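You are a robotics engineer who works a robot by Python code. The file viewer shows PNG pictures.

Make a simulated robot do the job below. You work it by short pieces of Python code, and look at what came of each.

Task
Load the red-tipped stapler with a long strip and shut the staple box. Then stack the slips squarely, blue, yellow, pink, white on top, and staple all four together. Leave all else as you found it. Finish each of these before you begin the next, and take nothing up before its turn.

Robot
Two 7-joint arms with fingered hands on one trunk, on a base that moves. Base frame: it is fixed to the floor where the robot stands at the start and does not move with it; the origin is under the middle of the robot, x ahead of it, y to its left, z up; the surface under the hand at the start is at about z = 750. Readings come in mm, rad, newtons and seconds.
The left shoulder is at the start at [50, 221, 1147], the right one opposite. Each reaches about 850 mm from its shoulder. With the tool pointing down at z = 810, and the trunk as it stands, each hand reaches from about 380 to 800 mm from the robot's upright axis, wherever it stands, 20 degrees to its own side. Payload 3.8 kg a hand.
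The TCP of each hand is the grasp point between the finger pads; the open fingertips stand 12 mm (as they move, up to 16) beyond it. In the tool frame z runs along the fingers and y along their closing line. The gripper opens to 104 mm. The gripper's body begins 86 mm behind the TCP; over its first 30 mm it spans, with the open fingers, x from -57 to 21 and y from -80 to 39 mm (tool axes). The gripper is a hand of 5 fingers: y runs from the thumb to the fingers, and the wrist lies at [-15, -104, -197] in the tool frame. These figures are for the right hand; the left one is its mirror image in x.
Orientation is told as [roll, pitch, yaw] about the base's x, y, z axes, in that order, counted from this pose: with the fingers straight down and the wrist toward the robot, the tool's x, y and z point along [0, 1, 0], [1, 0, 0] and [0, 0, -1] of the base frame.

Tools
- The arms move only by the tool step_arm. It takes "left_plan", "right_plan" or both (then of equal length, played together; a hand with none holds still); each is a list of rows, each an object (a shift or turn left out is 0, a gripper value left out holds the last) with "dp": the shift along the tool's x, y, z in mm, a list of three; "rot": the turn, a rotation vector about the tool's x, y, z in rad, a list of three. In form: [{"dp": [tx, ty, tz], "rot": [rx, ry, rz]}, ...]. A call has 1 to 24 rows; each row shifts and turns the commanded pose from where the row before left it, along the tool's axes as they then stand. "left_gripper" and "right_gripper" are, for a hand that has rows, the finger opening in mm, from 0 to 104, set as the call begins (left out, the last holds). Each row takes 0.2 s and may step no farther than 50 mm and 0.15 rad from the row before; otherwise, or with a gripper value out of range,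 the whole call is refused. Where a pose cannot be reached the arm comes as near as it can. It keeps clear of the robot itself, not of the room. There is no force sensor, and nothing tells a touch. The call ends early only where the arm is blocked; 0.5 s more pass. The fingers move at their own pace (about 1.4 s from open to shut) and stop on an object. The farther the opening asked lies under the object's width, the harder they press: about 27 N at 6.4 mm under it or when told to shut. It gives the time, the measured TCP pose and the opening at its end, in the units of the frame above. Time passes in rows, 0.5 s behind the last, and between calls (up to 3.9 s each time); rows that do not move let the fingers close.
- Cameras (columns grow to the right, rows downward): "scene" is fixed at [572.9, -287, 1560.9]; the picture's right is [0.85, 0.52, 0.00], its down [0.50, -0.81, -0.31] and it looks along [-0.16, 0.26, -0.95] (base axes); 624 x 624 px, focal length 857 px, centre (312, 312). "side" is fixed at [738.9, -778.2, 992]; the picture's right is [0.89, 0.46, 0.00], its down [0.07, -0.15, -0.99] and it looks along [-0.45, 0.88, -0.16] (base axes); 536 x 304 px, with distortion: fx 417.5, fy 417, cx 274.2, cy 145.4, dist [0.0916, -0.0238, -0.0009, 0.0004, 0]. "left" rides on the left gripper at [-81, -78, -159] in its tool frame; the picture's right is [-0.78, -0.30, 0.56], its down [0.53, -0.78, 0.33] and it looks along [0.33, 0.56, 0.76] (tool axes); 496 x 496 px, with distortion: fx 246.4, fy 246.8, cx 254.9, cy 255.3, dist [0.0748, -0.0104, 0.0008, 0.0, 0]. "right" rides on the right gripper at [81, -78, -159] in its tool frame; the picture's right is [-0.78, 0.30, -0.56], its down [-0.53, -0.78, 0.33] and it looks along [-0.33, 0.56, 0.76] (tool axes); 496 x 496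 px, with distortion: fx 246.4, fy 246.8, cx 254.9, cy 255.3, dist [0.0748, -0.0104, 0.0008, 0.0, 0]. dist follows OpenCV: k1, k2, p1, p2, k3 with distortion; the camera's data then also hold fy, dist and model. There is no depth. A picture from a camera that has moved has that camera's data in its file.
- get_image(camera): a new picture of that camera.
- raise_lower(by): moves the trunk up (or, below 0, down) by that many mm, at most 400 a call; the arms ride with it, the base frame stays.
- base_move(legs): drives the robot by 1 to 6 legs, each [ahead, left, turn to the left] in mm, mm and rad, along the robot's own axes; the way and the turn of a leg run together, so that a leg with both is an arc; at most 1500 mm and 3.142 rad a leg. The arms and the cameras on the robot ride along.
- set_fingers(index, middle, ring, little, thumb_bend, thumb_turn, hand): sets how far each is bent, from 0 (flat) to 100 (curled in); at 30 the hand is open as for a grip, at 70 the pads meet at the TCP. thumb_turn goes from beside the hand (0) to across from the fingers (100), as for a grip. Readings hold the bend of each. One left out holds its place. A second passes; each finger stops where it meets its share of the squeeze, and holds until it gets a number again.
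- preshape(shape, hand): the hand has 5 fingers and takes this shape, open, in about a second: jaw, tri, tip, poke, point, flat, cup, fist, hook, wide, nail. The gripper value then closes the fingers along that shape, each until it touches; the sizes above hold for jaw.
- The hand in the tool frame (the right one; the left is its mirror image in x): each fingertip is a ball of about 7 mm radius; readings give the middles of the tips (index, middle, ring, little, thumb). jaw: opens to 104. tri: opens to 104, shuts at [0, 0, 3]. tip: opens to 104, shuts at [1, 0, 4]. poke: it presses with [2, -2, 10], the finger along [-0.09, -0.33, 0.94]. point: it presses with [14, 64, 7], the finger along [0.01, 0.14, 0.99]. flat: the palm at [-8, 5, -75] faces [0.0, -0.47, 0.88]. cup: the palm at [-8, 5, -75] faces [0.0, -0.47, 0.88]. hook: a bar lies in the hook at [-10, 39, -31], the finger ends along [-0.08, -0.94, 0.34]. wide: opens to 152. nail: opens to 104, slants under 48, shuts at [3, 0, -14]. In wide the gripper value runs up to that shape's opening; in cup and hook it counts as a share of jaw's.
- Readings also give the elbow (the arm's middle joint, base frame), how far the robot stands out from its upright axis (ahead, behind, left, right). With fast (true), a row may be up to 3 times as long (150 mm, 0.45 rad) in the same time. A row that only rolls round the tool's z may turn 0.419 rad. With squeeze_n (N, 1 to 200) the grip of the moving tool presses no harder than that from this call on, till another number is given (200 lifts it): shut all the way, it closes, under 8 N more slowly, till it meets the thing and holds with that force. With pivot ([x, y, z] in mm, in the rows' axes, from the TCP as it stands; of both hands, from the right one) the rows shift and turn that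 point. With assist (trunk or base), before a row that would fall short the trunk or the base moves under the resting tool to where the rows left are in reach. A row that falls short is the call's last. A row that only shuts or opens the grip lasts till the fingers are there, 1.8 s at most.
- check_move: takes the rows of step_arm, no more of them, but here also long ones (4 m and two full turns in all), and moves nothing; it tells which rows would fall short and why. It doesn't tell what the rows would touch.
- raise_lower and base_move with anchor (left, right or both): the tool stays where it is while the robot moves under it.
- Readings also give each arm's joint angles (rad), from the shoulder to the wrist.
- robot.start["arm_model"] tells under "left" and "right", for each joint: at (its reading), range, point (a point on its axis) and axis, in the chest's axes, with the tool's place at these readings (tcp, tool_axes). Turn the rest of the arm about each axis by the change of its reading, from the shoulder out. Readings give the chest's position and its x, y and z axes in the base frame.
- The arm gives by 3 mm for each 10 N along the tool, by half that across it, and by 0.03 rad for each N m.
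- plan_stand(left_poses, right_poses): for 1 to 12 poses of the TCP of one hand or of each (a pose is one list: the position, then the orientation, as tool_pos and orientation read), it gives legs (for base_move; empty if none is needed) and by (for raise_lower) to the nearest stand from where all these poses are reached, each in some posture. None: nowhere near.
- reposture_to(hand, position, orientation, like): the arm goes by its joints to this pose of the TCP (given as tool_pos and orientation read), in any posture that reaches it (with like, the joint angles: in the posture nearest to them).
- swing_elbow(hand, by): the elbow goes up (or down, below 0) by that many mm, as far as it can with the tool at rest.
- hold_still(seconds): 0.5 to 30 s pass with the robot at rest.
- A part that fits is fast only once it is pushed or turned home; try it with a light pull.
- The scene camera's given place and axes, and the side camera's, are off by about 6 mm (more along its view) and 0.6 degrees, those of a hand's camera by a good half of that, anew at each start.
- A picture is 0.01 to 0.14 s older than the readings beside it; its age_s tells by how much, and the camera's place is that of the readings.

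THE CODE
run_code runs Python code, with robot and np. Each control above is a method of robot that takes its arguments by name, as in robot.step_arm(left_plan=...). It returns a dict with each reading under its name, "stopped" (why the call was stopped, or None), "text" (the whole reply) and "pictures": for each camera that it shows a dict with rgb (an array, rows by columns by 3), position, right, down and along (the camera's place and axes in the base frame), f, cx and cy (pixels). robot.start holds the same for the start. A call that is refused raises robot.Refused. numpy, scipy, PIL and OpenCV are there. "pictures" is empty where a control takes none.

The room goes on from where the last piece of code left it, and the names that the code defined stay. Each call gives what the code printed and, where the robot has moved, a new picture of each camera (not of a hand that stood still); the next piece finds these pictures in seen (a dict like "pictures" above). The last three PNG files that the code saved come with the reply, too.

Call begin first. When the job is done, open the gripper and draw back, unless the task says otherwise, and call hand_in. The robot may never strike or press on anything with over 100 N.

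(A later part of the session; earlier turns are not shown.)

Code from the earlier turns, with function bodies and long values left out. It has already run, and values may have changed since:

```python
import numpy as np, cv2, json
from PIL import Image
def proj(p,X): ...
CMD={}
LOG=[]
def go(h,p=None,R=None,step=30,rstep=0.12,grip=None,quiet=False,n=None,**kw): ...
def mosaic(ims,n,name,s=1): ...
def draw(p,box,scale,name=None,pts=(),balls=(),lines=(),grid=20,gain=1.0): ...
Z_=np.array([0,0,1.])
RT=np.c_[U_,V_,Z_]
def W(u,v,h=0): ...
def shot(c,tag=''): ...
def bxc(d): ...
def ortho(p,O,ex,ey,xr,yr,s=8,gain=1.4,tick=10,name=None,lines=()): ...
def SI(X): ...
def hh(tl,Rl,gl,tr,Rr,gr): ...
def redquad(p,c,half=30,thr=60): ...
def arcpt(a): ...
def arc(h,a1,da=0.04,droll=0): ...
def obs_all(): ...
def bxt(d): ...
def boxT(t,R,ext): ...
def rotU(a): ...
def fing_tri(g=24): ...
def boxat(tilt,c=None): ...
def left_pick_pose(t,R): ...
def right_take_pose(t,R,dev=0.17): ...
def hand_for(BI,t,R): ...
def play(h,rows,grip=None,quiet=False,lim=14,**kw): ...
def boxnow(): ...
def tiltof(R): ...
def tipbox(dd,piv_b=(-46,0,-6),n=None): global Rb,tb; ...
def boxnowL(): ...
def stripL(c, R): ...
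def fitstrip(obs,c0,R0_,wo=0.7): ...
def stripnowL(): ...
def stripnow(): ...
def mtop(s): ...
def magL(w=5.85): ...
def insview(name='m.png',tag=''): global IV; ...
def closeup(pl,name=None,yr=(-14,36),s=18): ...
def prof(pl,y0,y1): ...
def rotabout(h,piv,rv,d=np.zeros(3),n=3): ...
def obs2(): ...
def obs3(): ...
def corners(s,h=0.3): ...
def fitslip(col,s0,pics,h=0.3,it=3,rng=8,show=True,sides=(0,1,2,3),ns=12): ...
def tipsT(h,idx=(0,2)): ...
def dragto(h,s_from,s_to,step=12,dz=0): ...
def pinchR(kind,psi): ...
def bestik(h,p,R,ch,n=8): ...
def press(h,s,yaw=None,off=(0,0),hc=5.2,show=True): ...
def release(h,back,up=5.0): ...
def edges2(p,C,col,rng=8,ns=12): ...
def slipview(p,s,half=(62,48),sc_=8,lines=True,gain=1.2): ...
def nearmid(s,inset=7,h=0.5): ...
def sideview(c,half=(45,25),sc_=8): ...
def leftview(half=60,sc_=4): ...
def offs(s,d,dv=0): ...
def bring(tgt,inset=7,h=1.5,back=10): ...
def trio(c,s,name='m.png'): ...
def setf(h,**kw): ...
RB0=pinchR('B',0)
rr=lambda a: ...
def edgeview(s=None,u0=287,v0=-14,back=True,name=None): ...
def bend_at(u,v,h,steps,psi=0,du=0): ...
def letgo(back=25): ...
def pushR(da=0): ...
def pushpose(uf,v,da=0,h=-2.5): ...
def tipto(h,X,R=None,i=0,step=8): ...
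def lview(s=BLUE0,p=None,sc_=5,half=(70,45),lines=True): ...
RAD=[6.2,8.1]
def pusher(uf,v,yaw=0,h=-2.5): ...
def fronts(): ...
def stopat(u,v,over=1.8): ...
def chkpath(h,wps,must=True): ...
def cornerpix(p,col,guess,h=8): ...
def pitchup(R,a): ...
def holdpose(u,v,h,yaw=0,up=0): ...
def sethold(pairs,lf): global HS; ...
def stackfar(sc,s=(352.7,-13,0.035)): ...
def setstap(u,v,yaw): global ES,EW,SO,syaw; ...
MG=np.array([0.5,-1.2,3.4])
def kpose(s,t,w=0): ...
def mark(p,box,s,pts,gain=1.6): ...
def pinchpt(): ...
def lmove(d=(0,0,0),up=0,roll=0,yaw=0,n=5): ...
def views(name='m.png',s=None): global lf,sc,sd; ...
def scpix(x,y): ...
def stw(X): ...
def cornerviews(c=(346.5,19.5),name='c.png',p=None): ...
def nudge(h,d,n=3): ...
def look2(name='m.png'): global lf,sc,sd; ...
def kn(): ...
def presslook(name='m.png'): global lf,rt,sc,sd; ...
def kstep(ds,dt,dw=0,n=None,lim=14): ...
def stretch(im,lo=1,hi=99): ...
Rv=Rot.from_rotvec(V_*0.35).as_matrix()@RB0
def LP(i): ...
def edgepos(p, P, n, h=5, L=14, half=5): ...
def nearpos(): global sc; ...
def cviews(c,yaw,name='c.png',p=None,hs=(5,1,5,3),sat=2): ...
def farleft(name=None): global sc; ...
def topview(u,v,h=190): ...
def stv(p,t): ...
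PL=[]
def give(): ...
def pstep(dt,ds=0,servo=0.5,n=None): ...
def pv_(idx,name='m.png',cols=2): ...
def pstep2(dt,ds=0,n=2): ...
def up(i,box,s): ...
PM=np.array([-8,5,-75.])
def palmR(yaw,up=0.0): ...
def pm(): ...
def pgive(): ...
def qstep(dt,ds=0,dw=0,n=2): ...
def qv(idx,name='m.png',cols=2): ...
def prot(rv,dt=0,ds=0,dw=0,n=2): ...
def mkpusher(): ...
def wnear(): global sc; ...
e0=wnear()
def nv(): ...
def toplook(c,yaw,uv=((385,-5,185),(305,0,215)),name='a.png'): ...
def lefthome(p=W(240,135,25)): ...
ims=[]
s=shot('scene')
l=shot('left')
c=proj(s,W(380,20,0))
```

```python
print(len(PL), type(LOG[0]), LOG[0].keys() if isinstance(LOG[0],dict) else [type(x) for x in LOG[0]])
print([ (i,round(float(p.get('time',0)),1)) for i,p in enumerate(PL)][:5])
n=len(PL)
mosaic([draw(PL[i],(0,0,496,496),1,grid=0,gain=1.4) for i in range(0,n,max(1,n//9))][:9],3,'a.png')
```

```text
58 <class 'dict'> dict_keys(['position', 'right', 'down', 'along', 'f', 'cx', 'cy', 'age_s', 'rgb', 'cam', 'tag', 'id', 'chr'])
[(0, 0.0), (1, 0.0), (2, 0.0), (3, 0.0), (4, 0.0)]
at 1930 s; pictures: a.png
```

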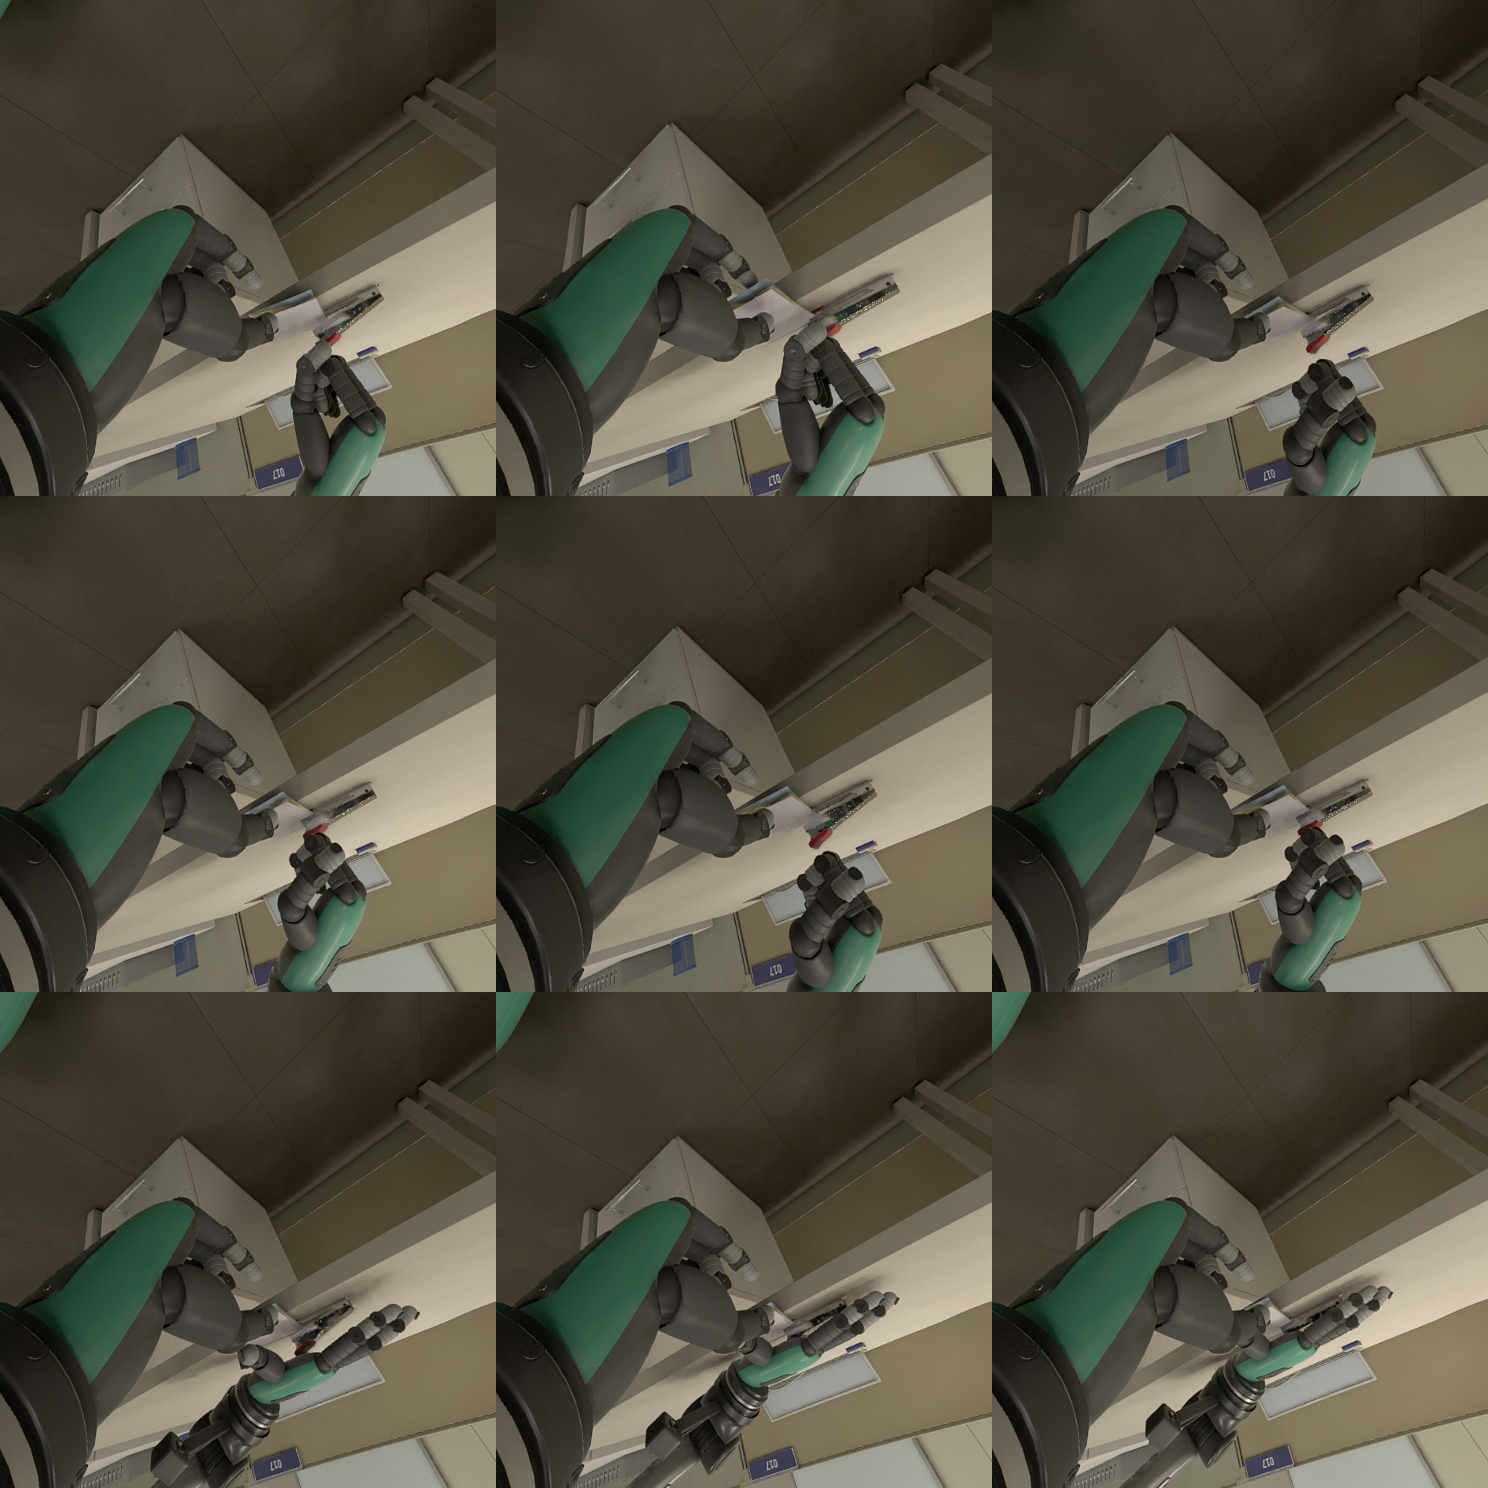

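```python
for i in range(30,len(PL)):
    p=PL[i];print(i,p['id'],end='; ')
qv([33,38,42,46,50,53,55,57],'a.png')
```

```text
30 1614; 31 1616; 32 1618; 33 1636; 34 1638; 35 1640; 36 1642; 37 1644; 38 1646; 39 1650; 40 1653; 41 1656; 42 1661; 43 1664; 44 1667; 45 1670; 46 1673; 47 1676; 48 1681; 49 1684; 50 1687; 51 1690; 52 1694; 53 1697; 54 1700; 55 1703; 56 1706; 57 1709;
at 1930 s; pictures: a.png
```

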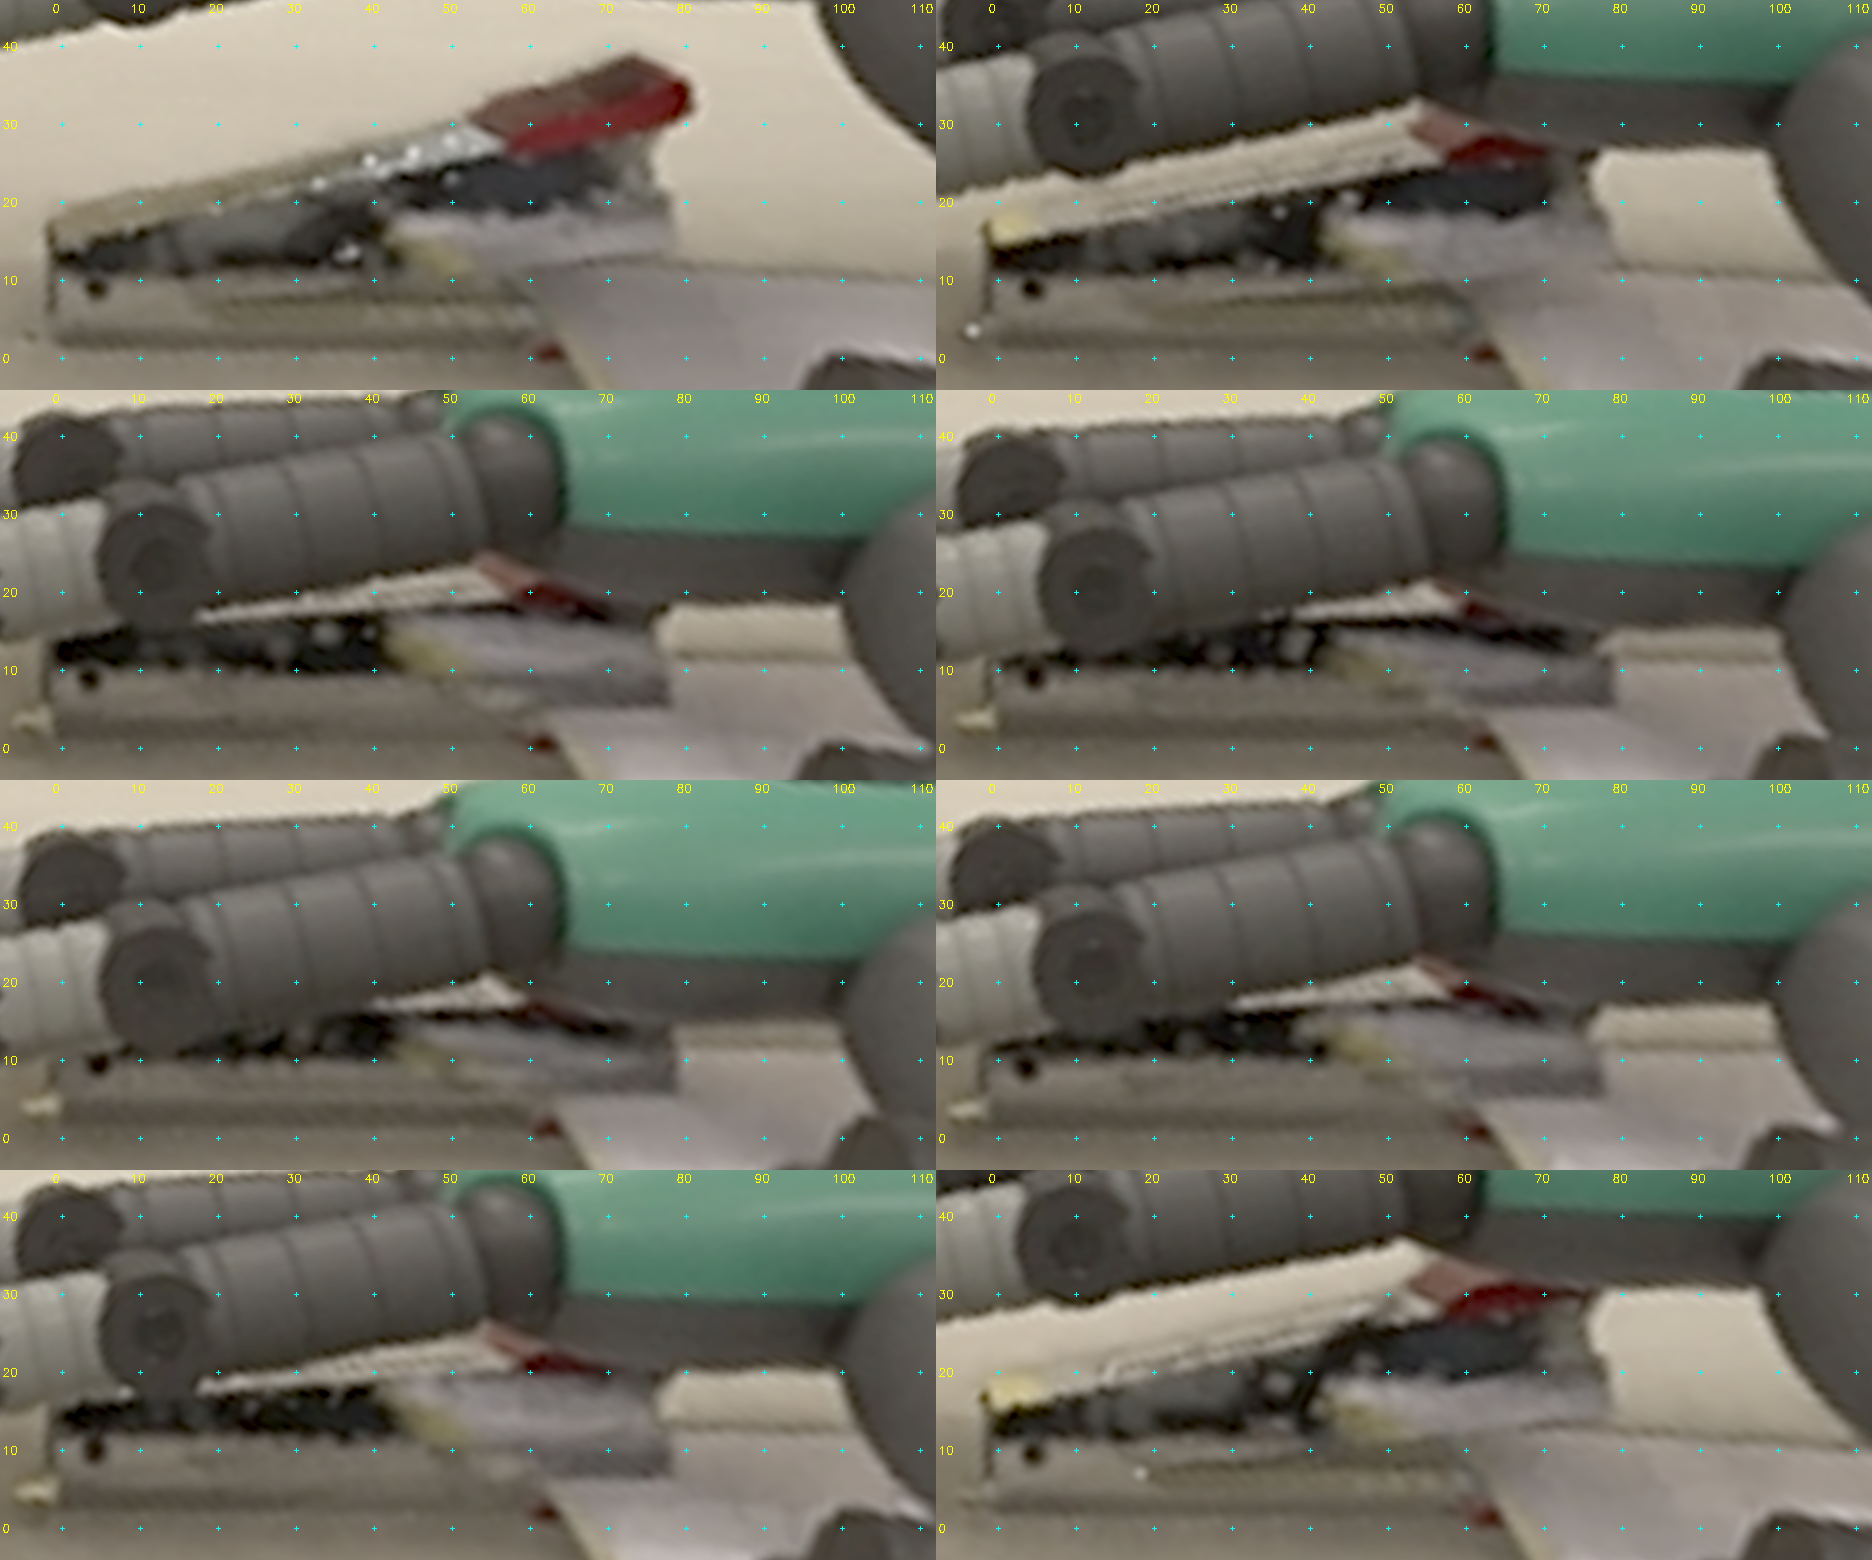

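```python
ids=[i for i in range(600,760) if LOG[i]['cam']=='left']
print(ids)
ims=[]
for i in ids[::max(1,len(ids)//20)][:20]:
    im=draw(LOG[i],(120,120,400,400),1.4,grid=0,gain=1.3);cv2.putText(im,str(i),(5,20),0,0.7,(255,255,0),2);ims.append(im)
mosaic(ims,5,'a.png')
ids=[i for i in range(600,760) if LOG[i]['cam']=='right']
print(ids)
ims=[]
for i in ids[::max(1,len(ids)//20)][:20]:
    im=draw(LOG[i],(120,120,400,400),1.4,grid=0,gain=1.3);cv2.putText(im,str(i),(5,20),0,0.7,(255,255,0),2);ims.append(im)
mosaic(ims,5,'b.png')
```

```text
[603, 608, 613, 617, 618, 619, 620, 622, 623, 624, 625, 632, 637, 641, 645, 650, 655, 660, 665, 670, 675, 680, 683, 686, 692, 693, 694, 695, 696, 701, 702, 703, 704, 705, 706, 710, 711, 715, 716, 717, 718, 719, 720, 721, 725, 728, 731, 732, 735, 736, 739, 740, 742, 745, 746, 748, 751, 752, 754, 757]
[600, 601, 602, 604, 607, 609, 612, 614, 626, 627, 628, 629, 630, 631, 633, 635, 636, 638, 640, 642, 644, 646, 648, 649, 651, 653, 654, 656, 658, 659, 661, 663, 664, 666, 668, 669, 671, 673, 674, 676, 678, 679, 681, 684, 689, 690, 691, 697, 700, 707, 712, 722, 726, 729, 733, 737, 741, 743, 747, 749, 753, 755]
at 1930 s; pictures: a.png, b.png
```

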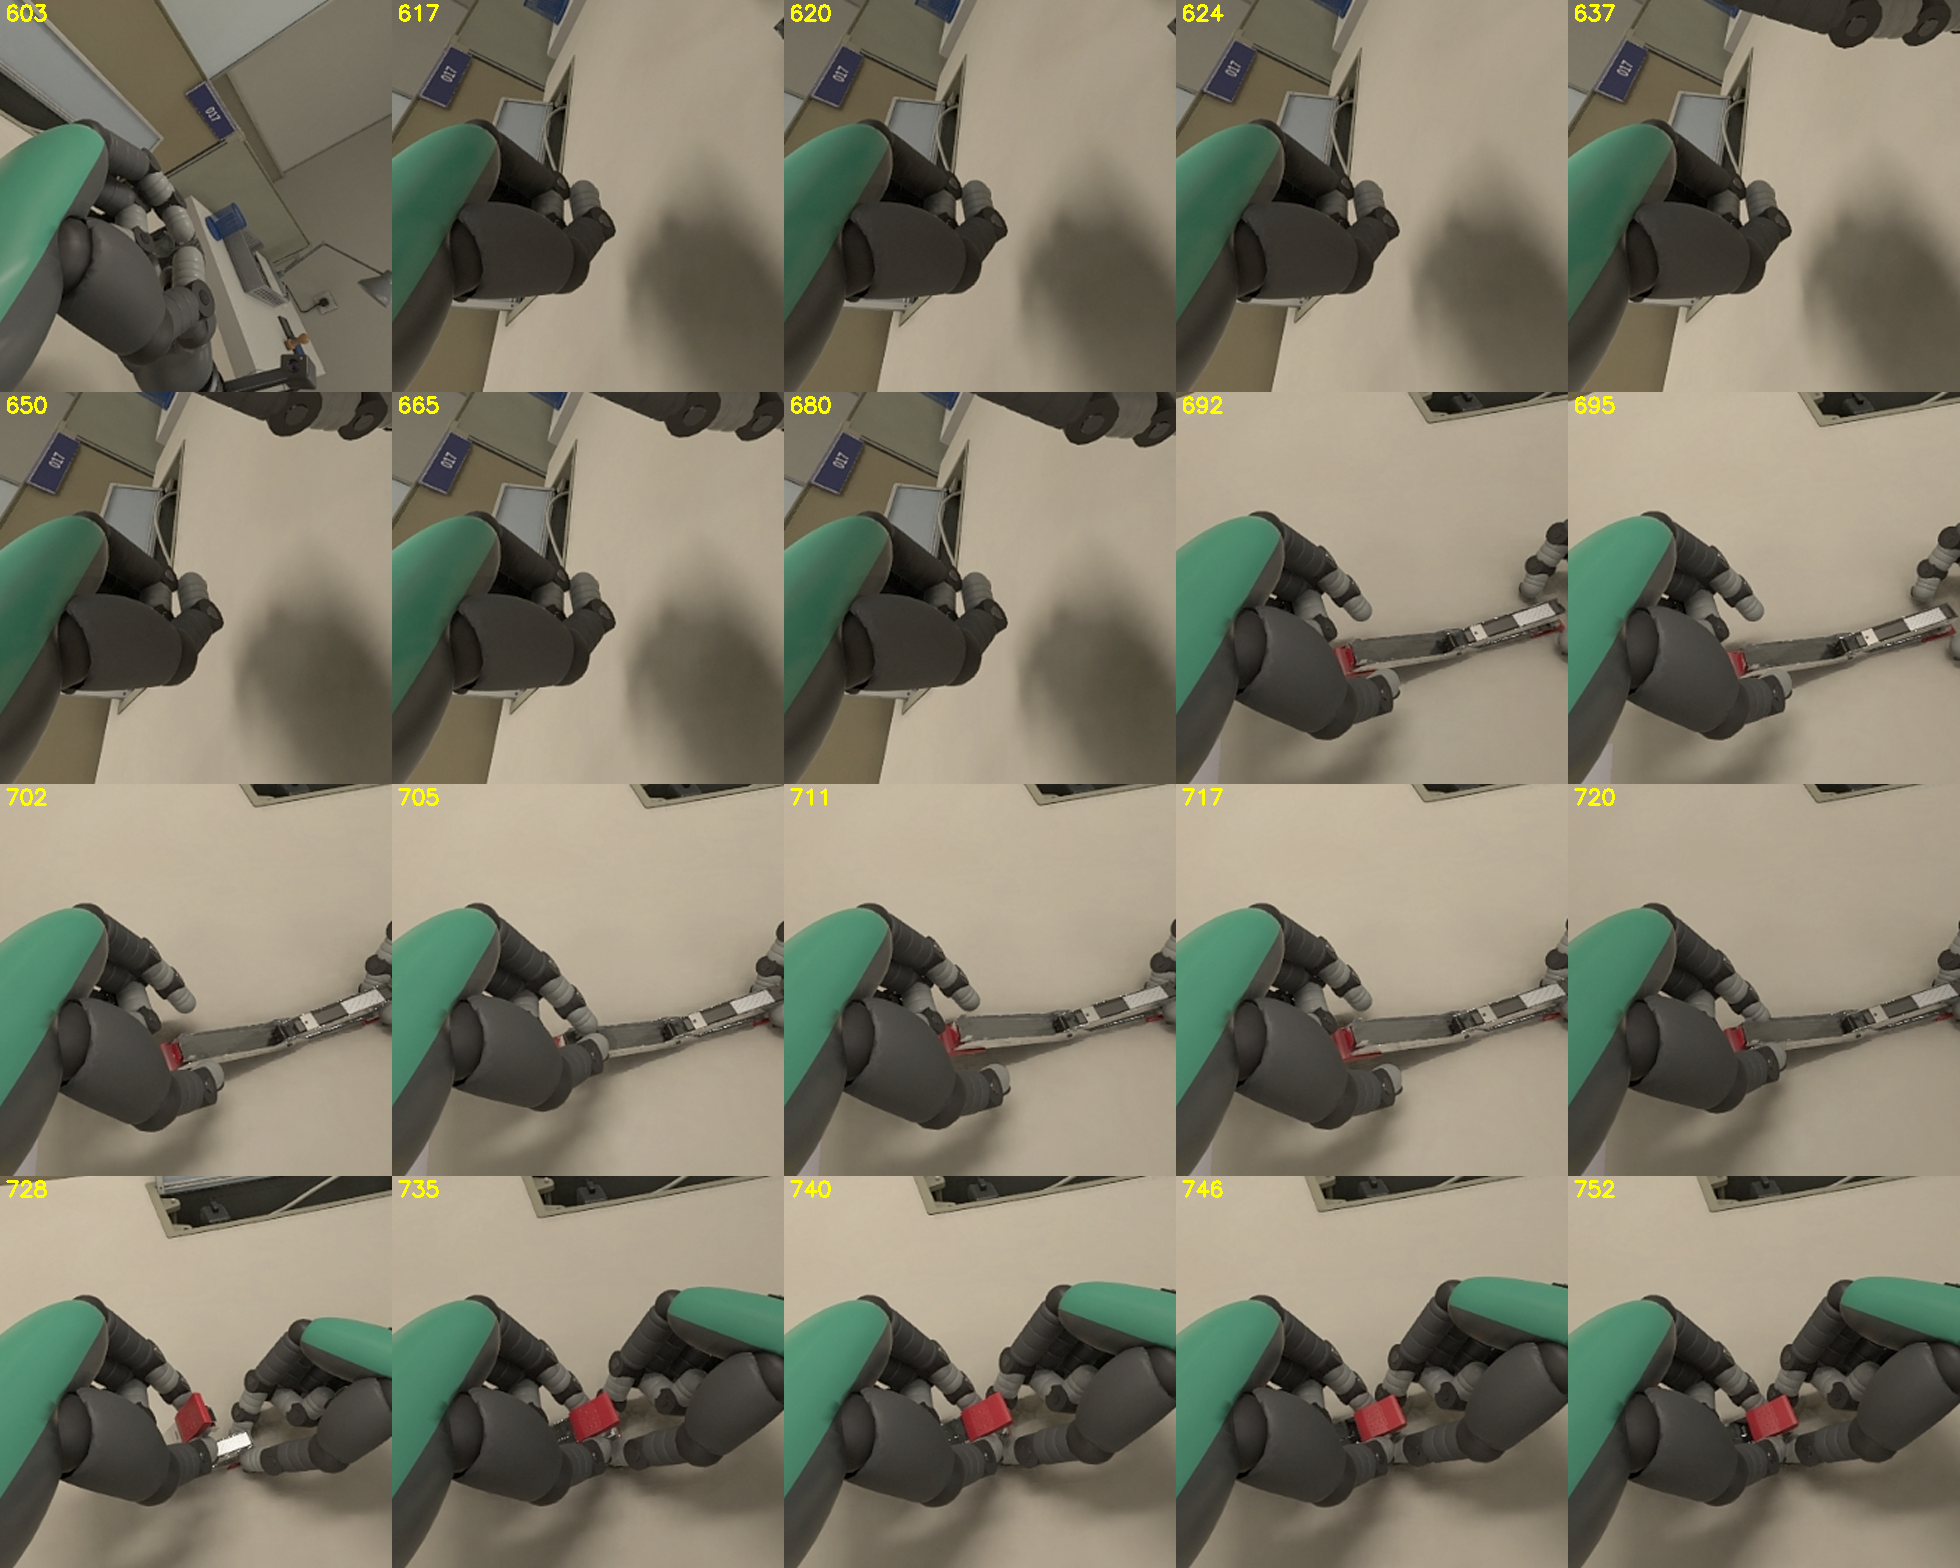

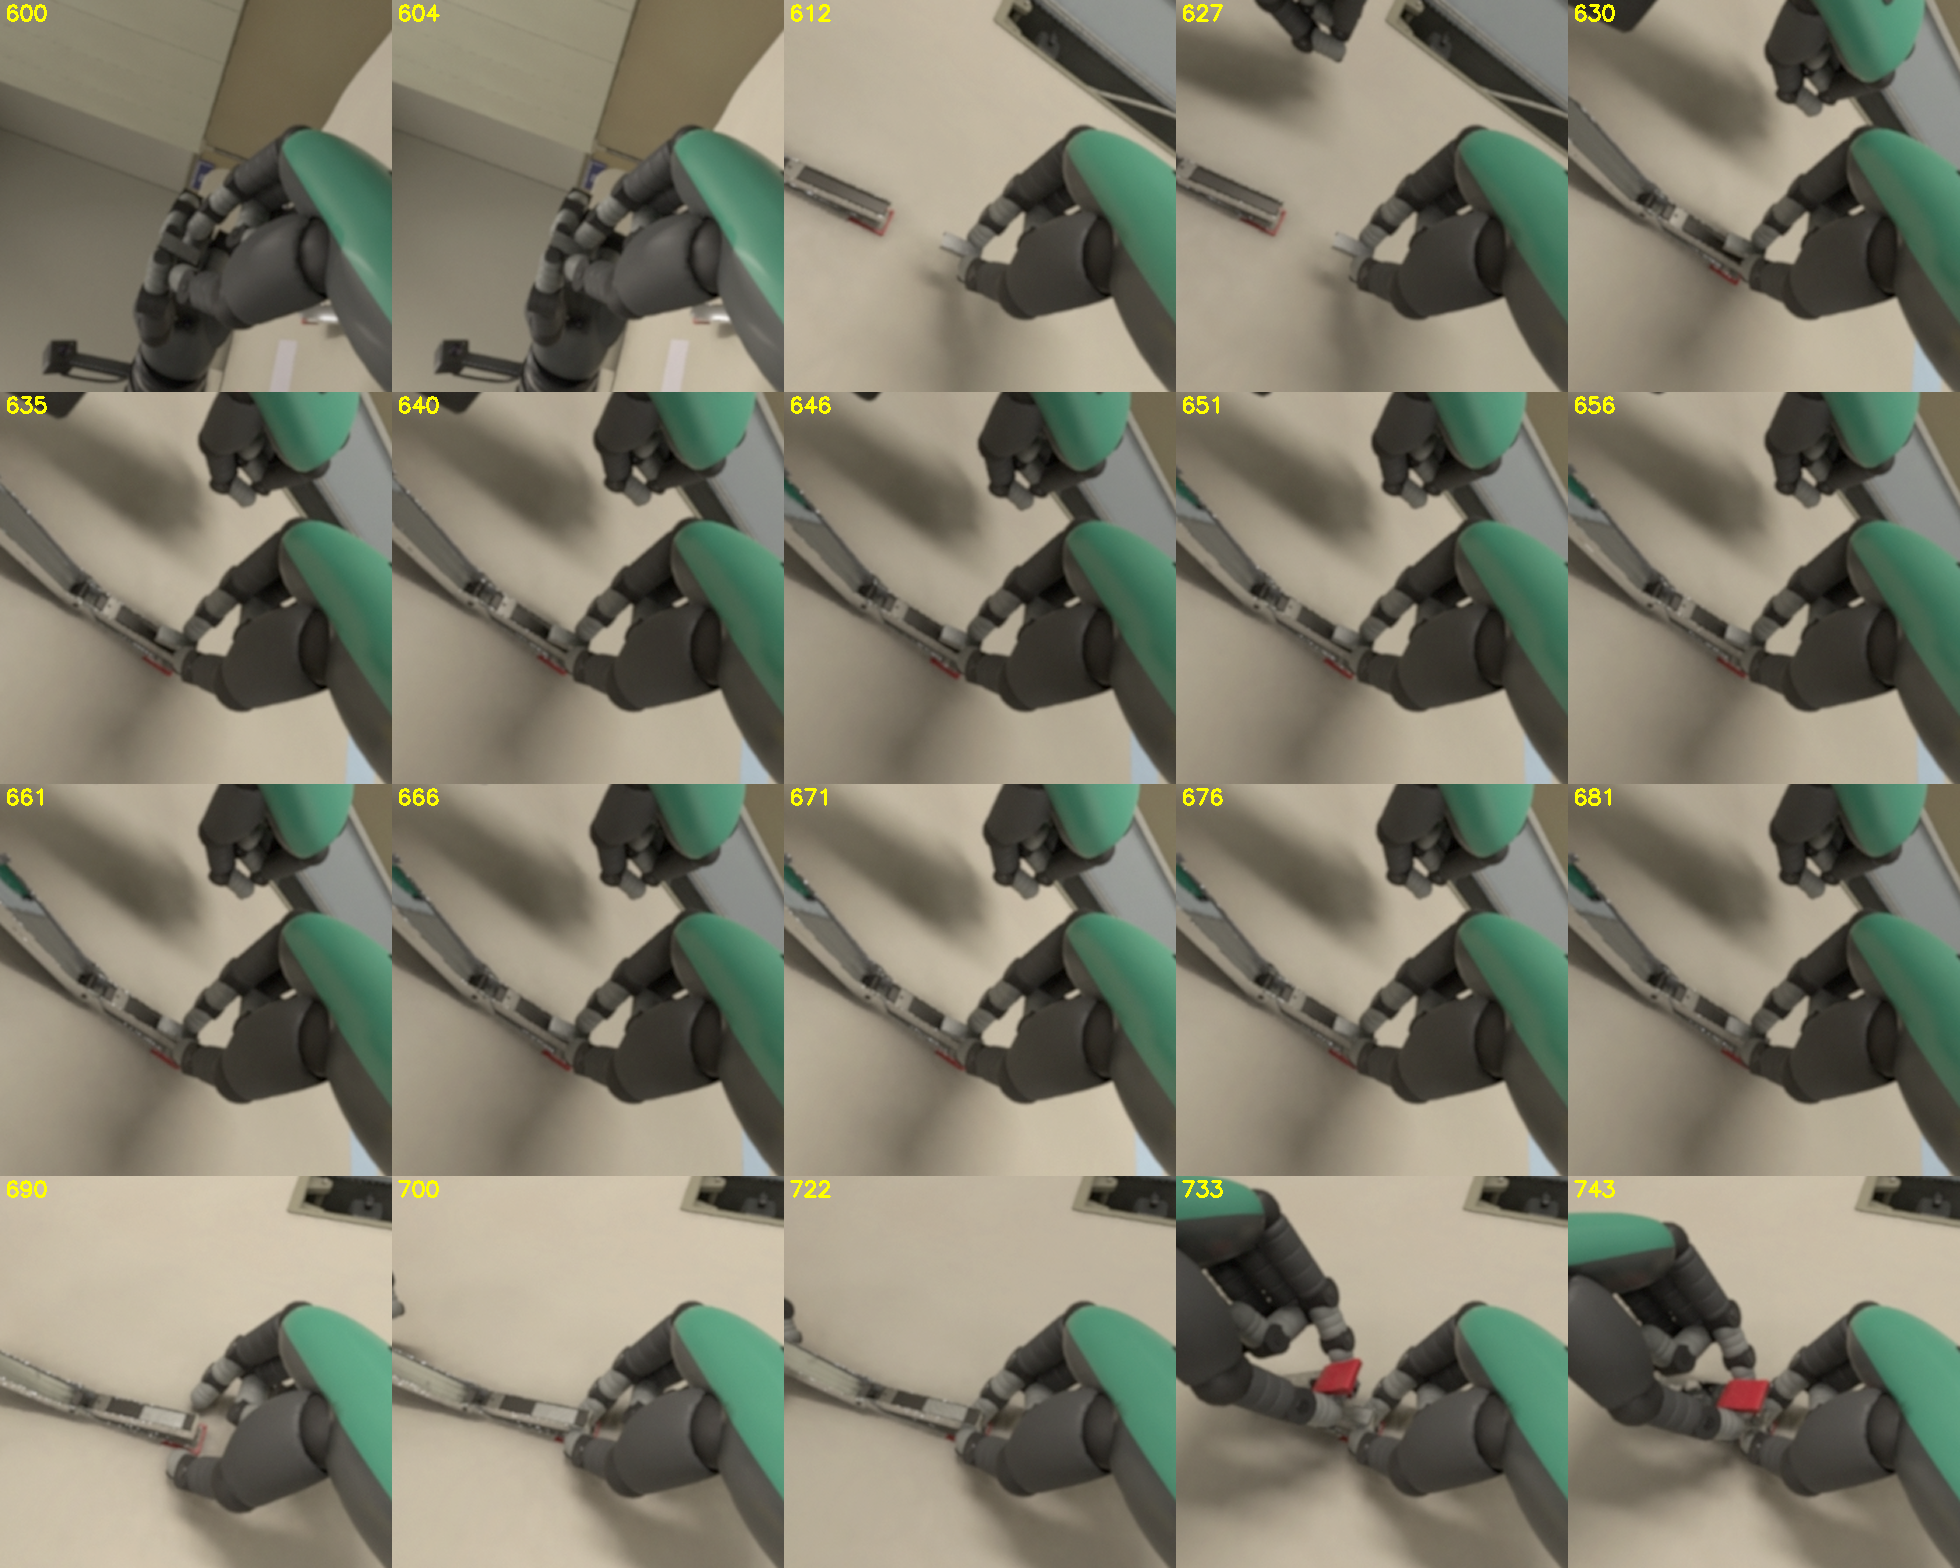

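```python
draw(LOG[692],(225,255,405,345),9,'a.png',grid=0,gain=1.2)
ids=[i for i in range(200,330) if LOG[i]['cam'] in('left','right')]
ims=[]
for i in ids[::max(1,len(ids)//20)][:20]:
    im=draw(LOG[i],(0,0,496,496),0.8,grid=0,gain=1.3);cv2.putText(im,str(i)+LOG[i]['cam'],(5,20),0,0.7,(255,255,0),2);ims.append(im)
mosaic(ims,5,'b.png')
```

```text
at 1930 s; pictures: a.png, b.png
```

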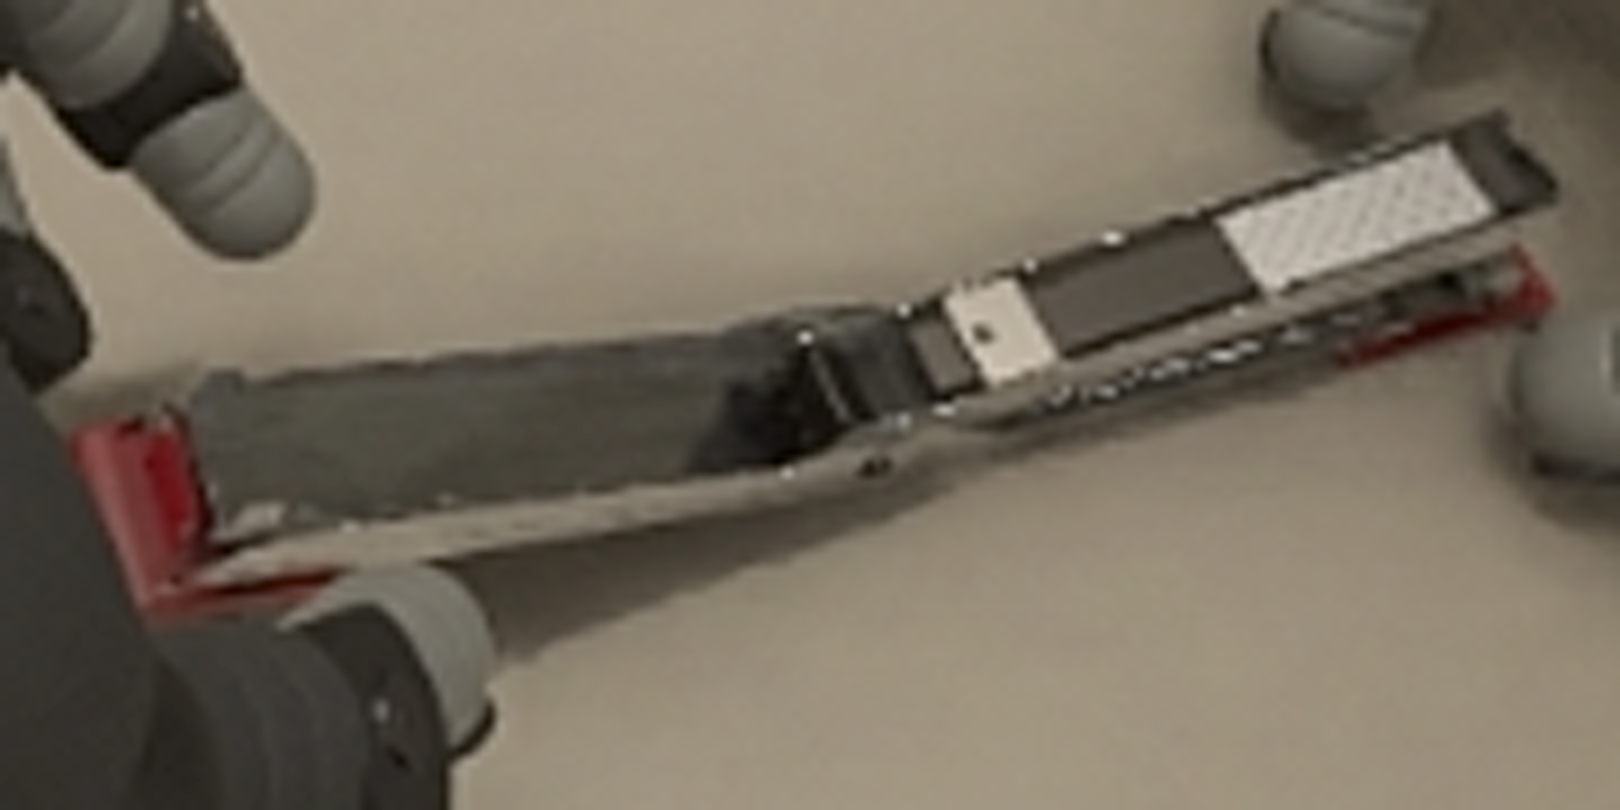

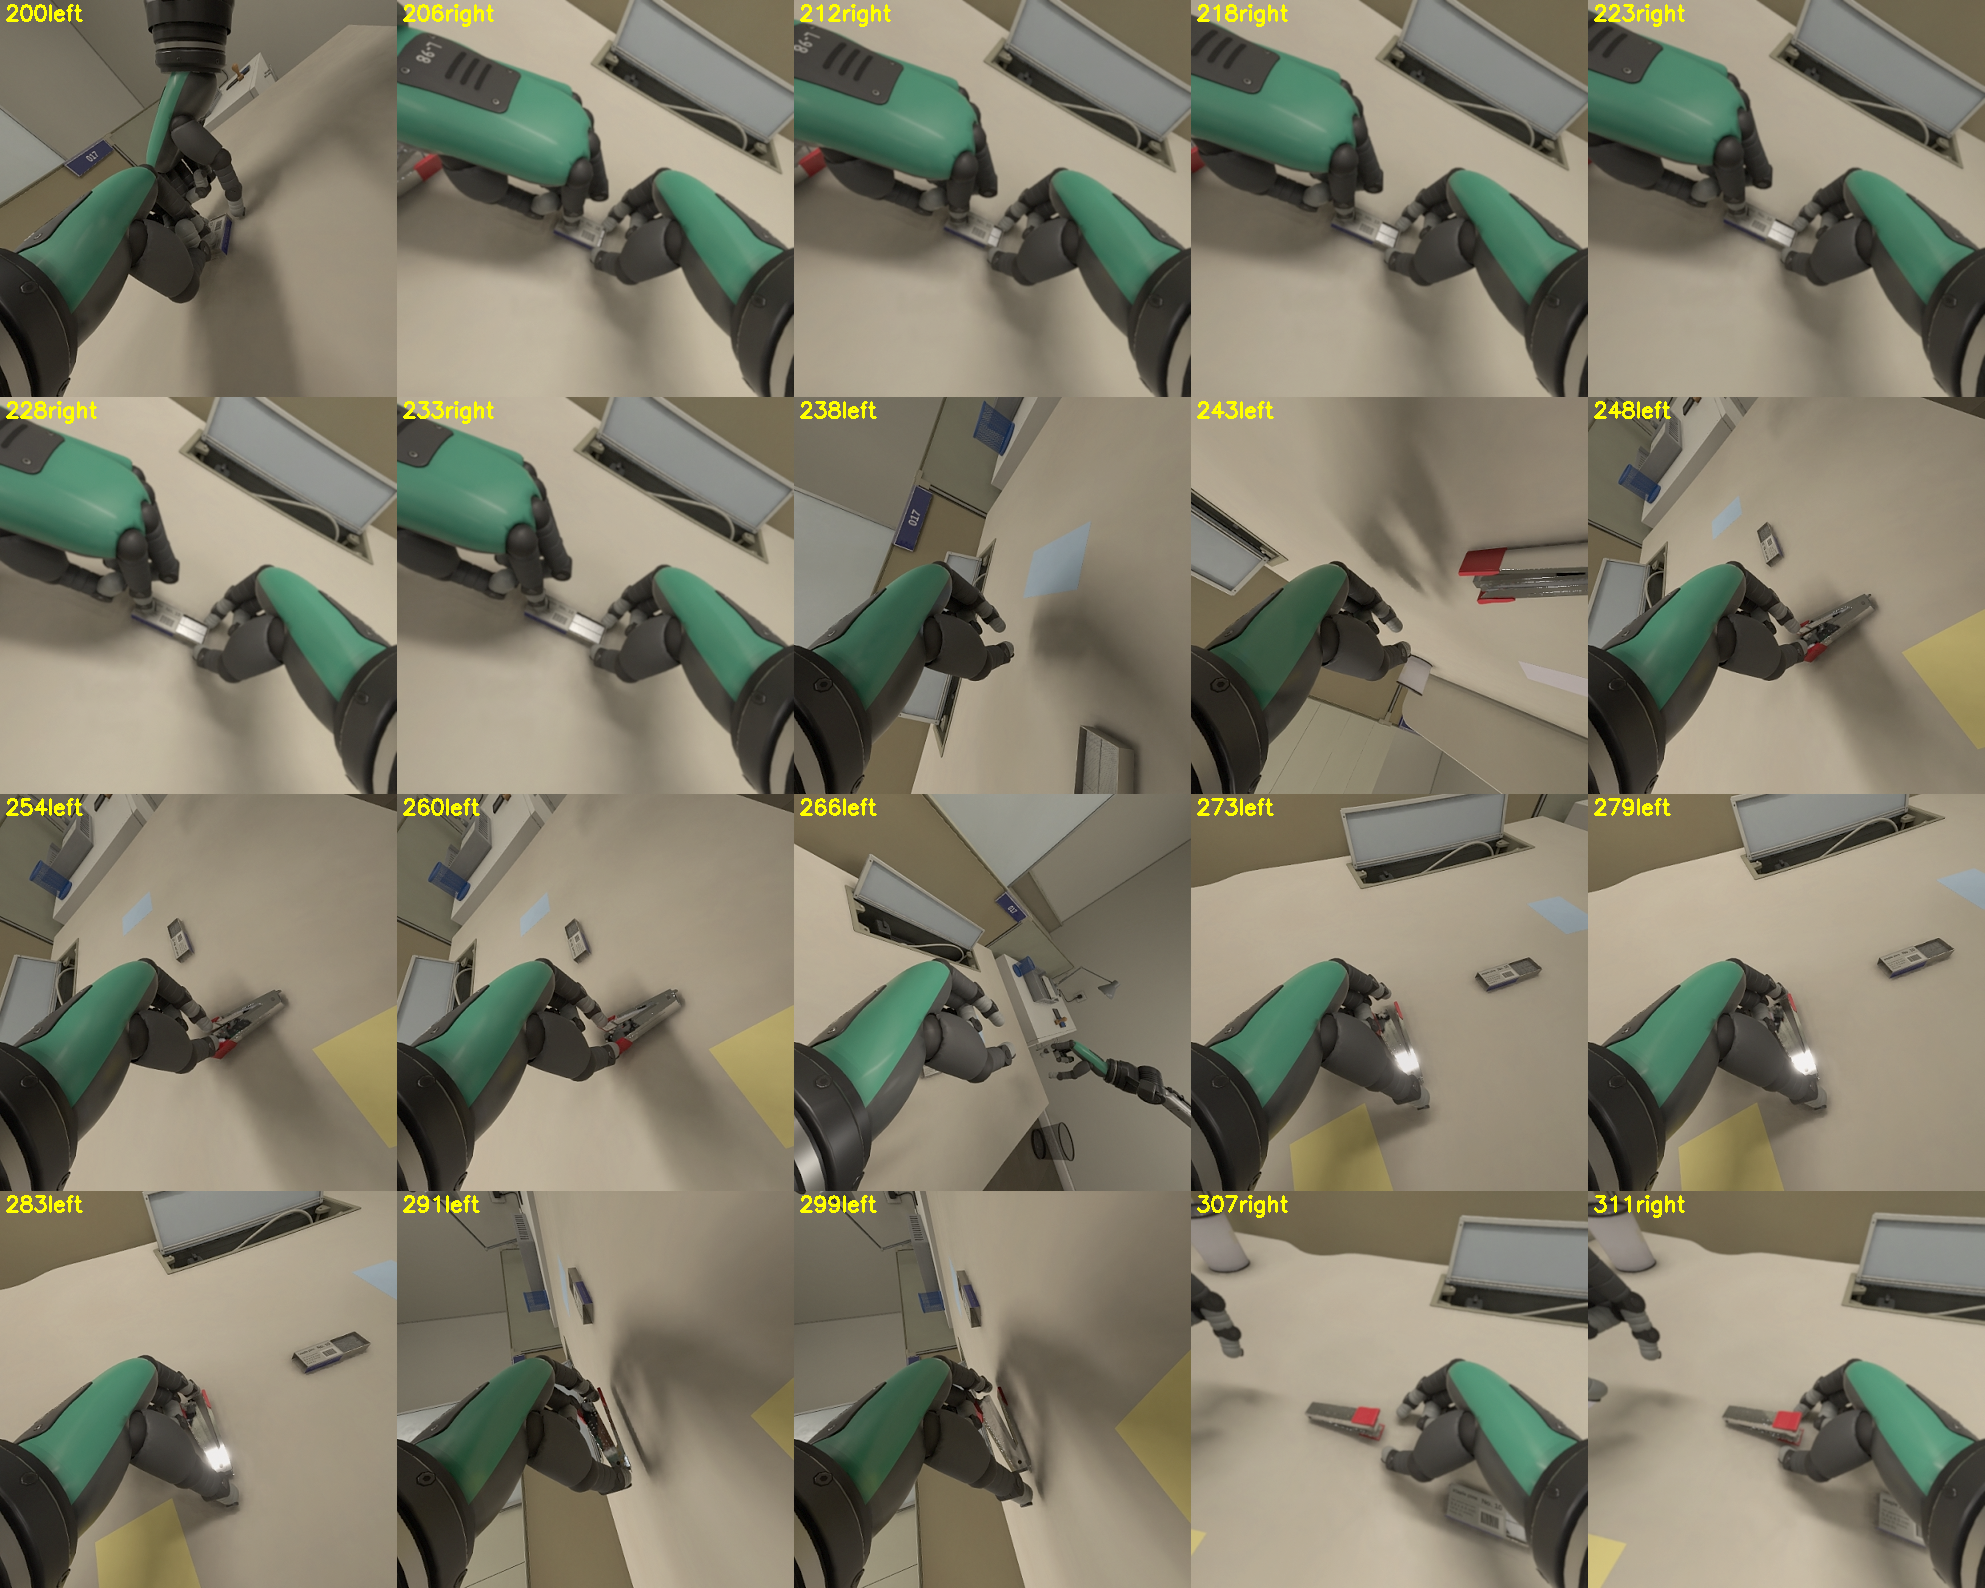

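```python
ids=[i for i in range(1330,1770) if LOG[i]['cam']=='scene']
print(len(ids),ids)
ims=[]
for i in ids[::max(1,len(ids)//30)][:35]:
    im=draw(LOG[i],(60,200,360,440),1.1,grid=0,gain=1.2);cv2.putText(im,str(i),(5,20),0,0.7,(255,255,0),2);ims.append(im)
mosaic(ims,6,'a.png')
print(MG, RB0.round(2), PM, RAD)
```

```text
46 [1332, 1335, 1338, 1341, 1342, 1345, 1353, 1360, 1365, 1370, 1433, 1444, 1450, 1451, 1461, 1464, 1465, 1467, 1469, 1471, 1473, 1475, 1480, 1490, 1492, 1494, 1496, 1498, 1500, 1506, 1524, 1550, 1563, 1566, 1594, 1621, 1713, 1722, 1740, 1746, 1748, 1751, 1754, 1757, 1762, 1767]
[ 0.5 -1.2  3.4] [[-0.38 -0.    0.92]
 [-0.92 -0.   -0.38]
 [ 0.   -1.    0.  ]] [ -8.   5. -75.] [6.2, 8.1]
at 1930 s; pictures: a.png
```

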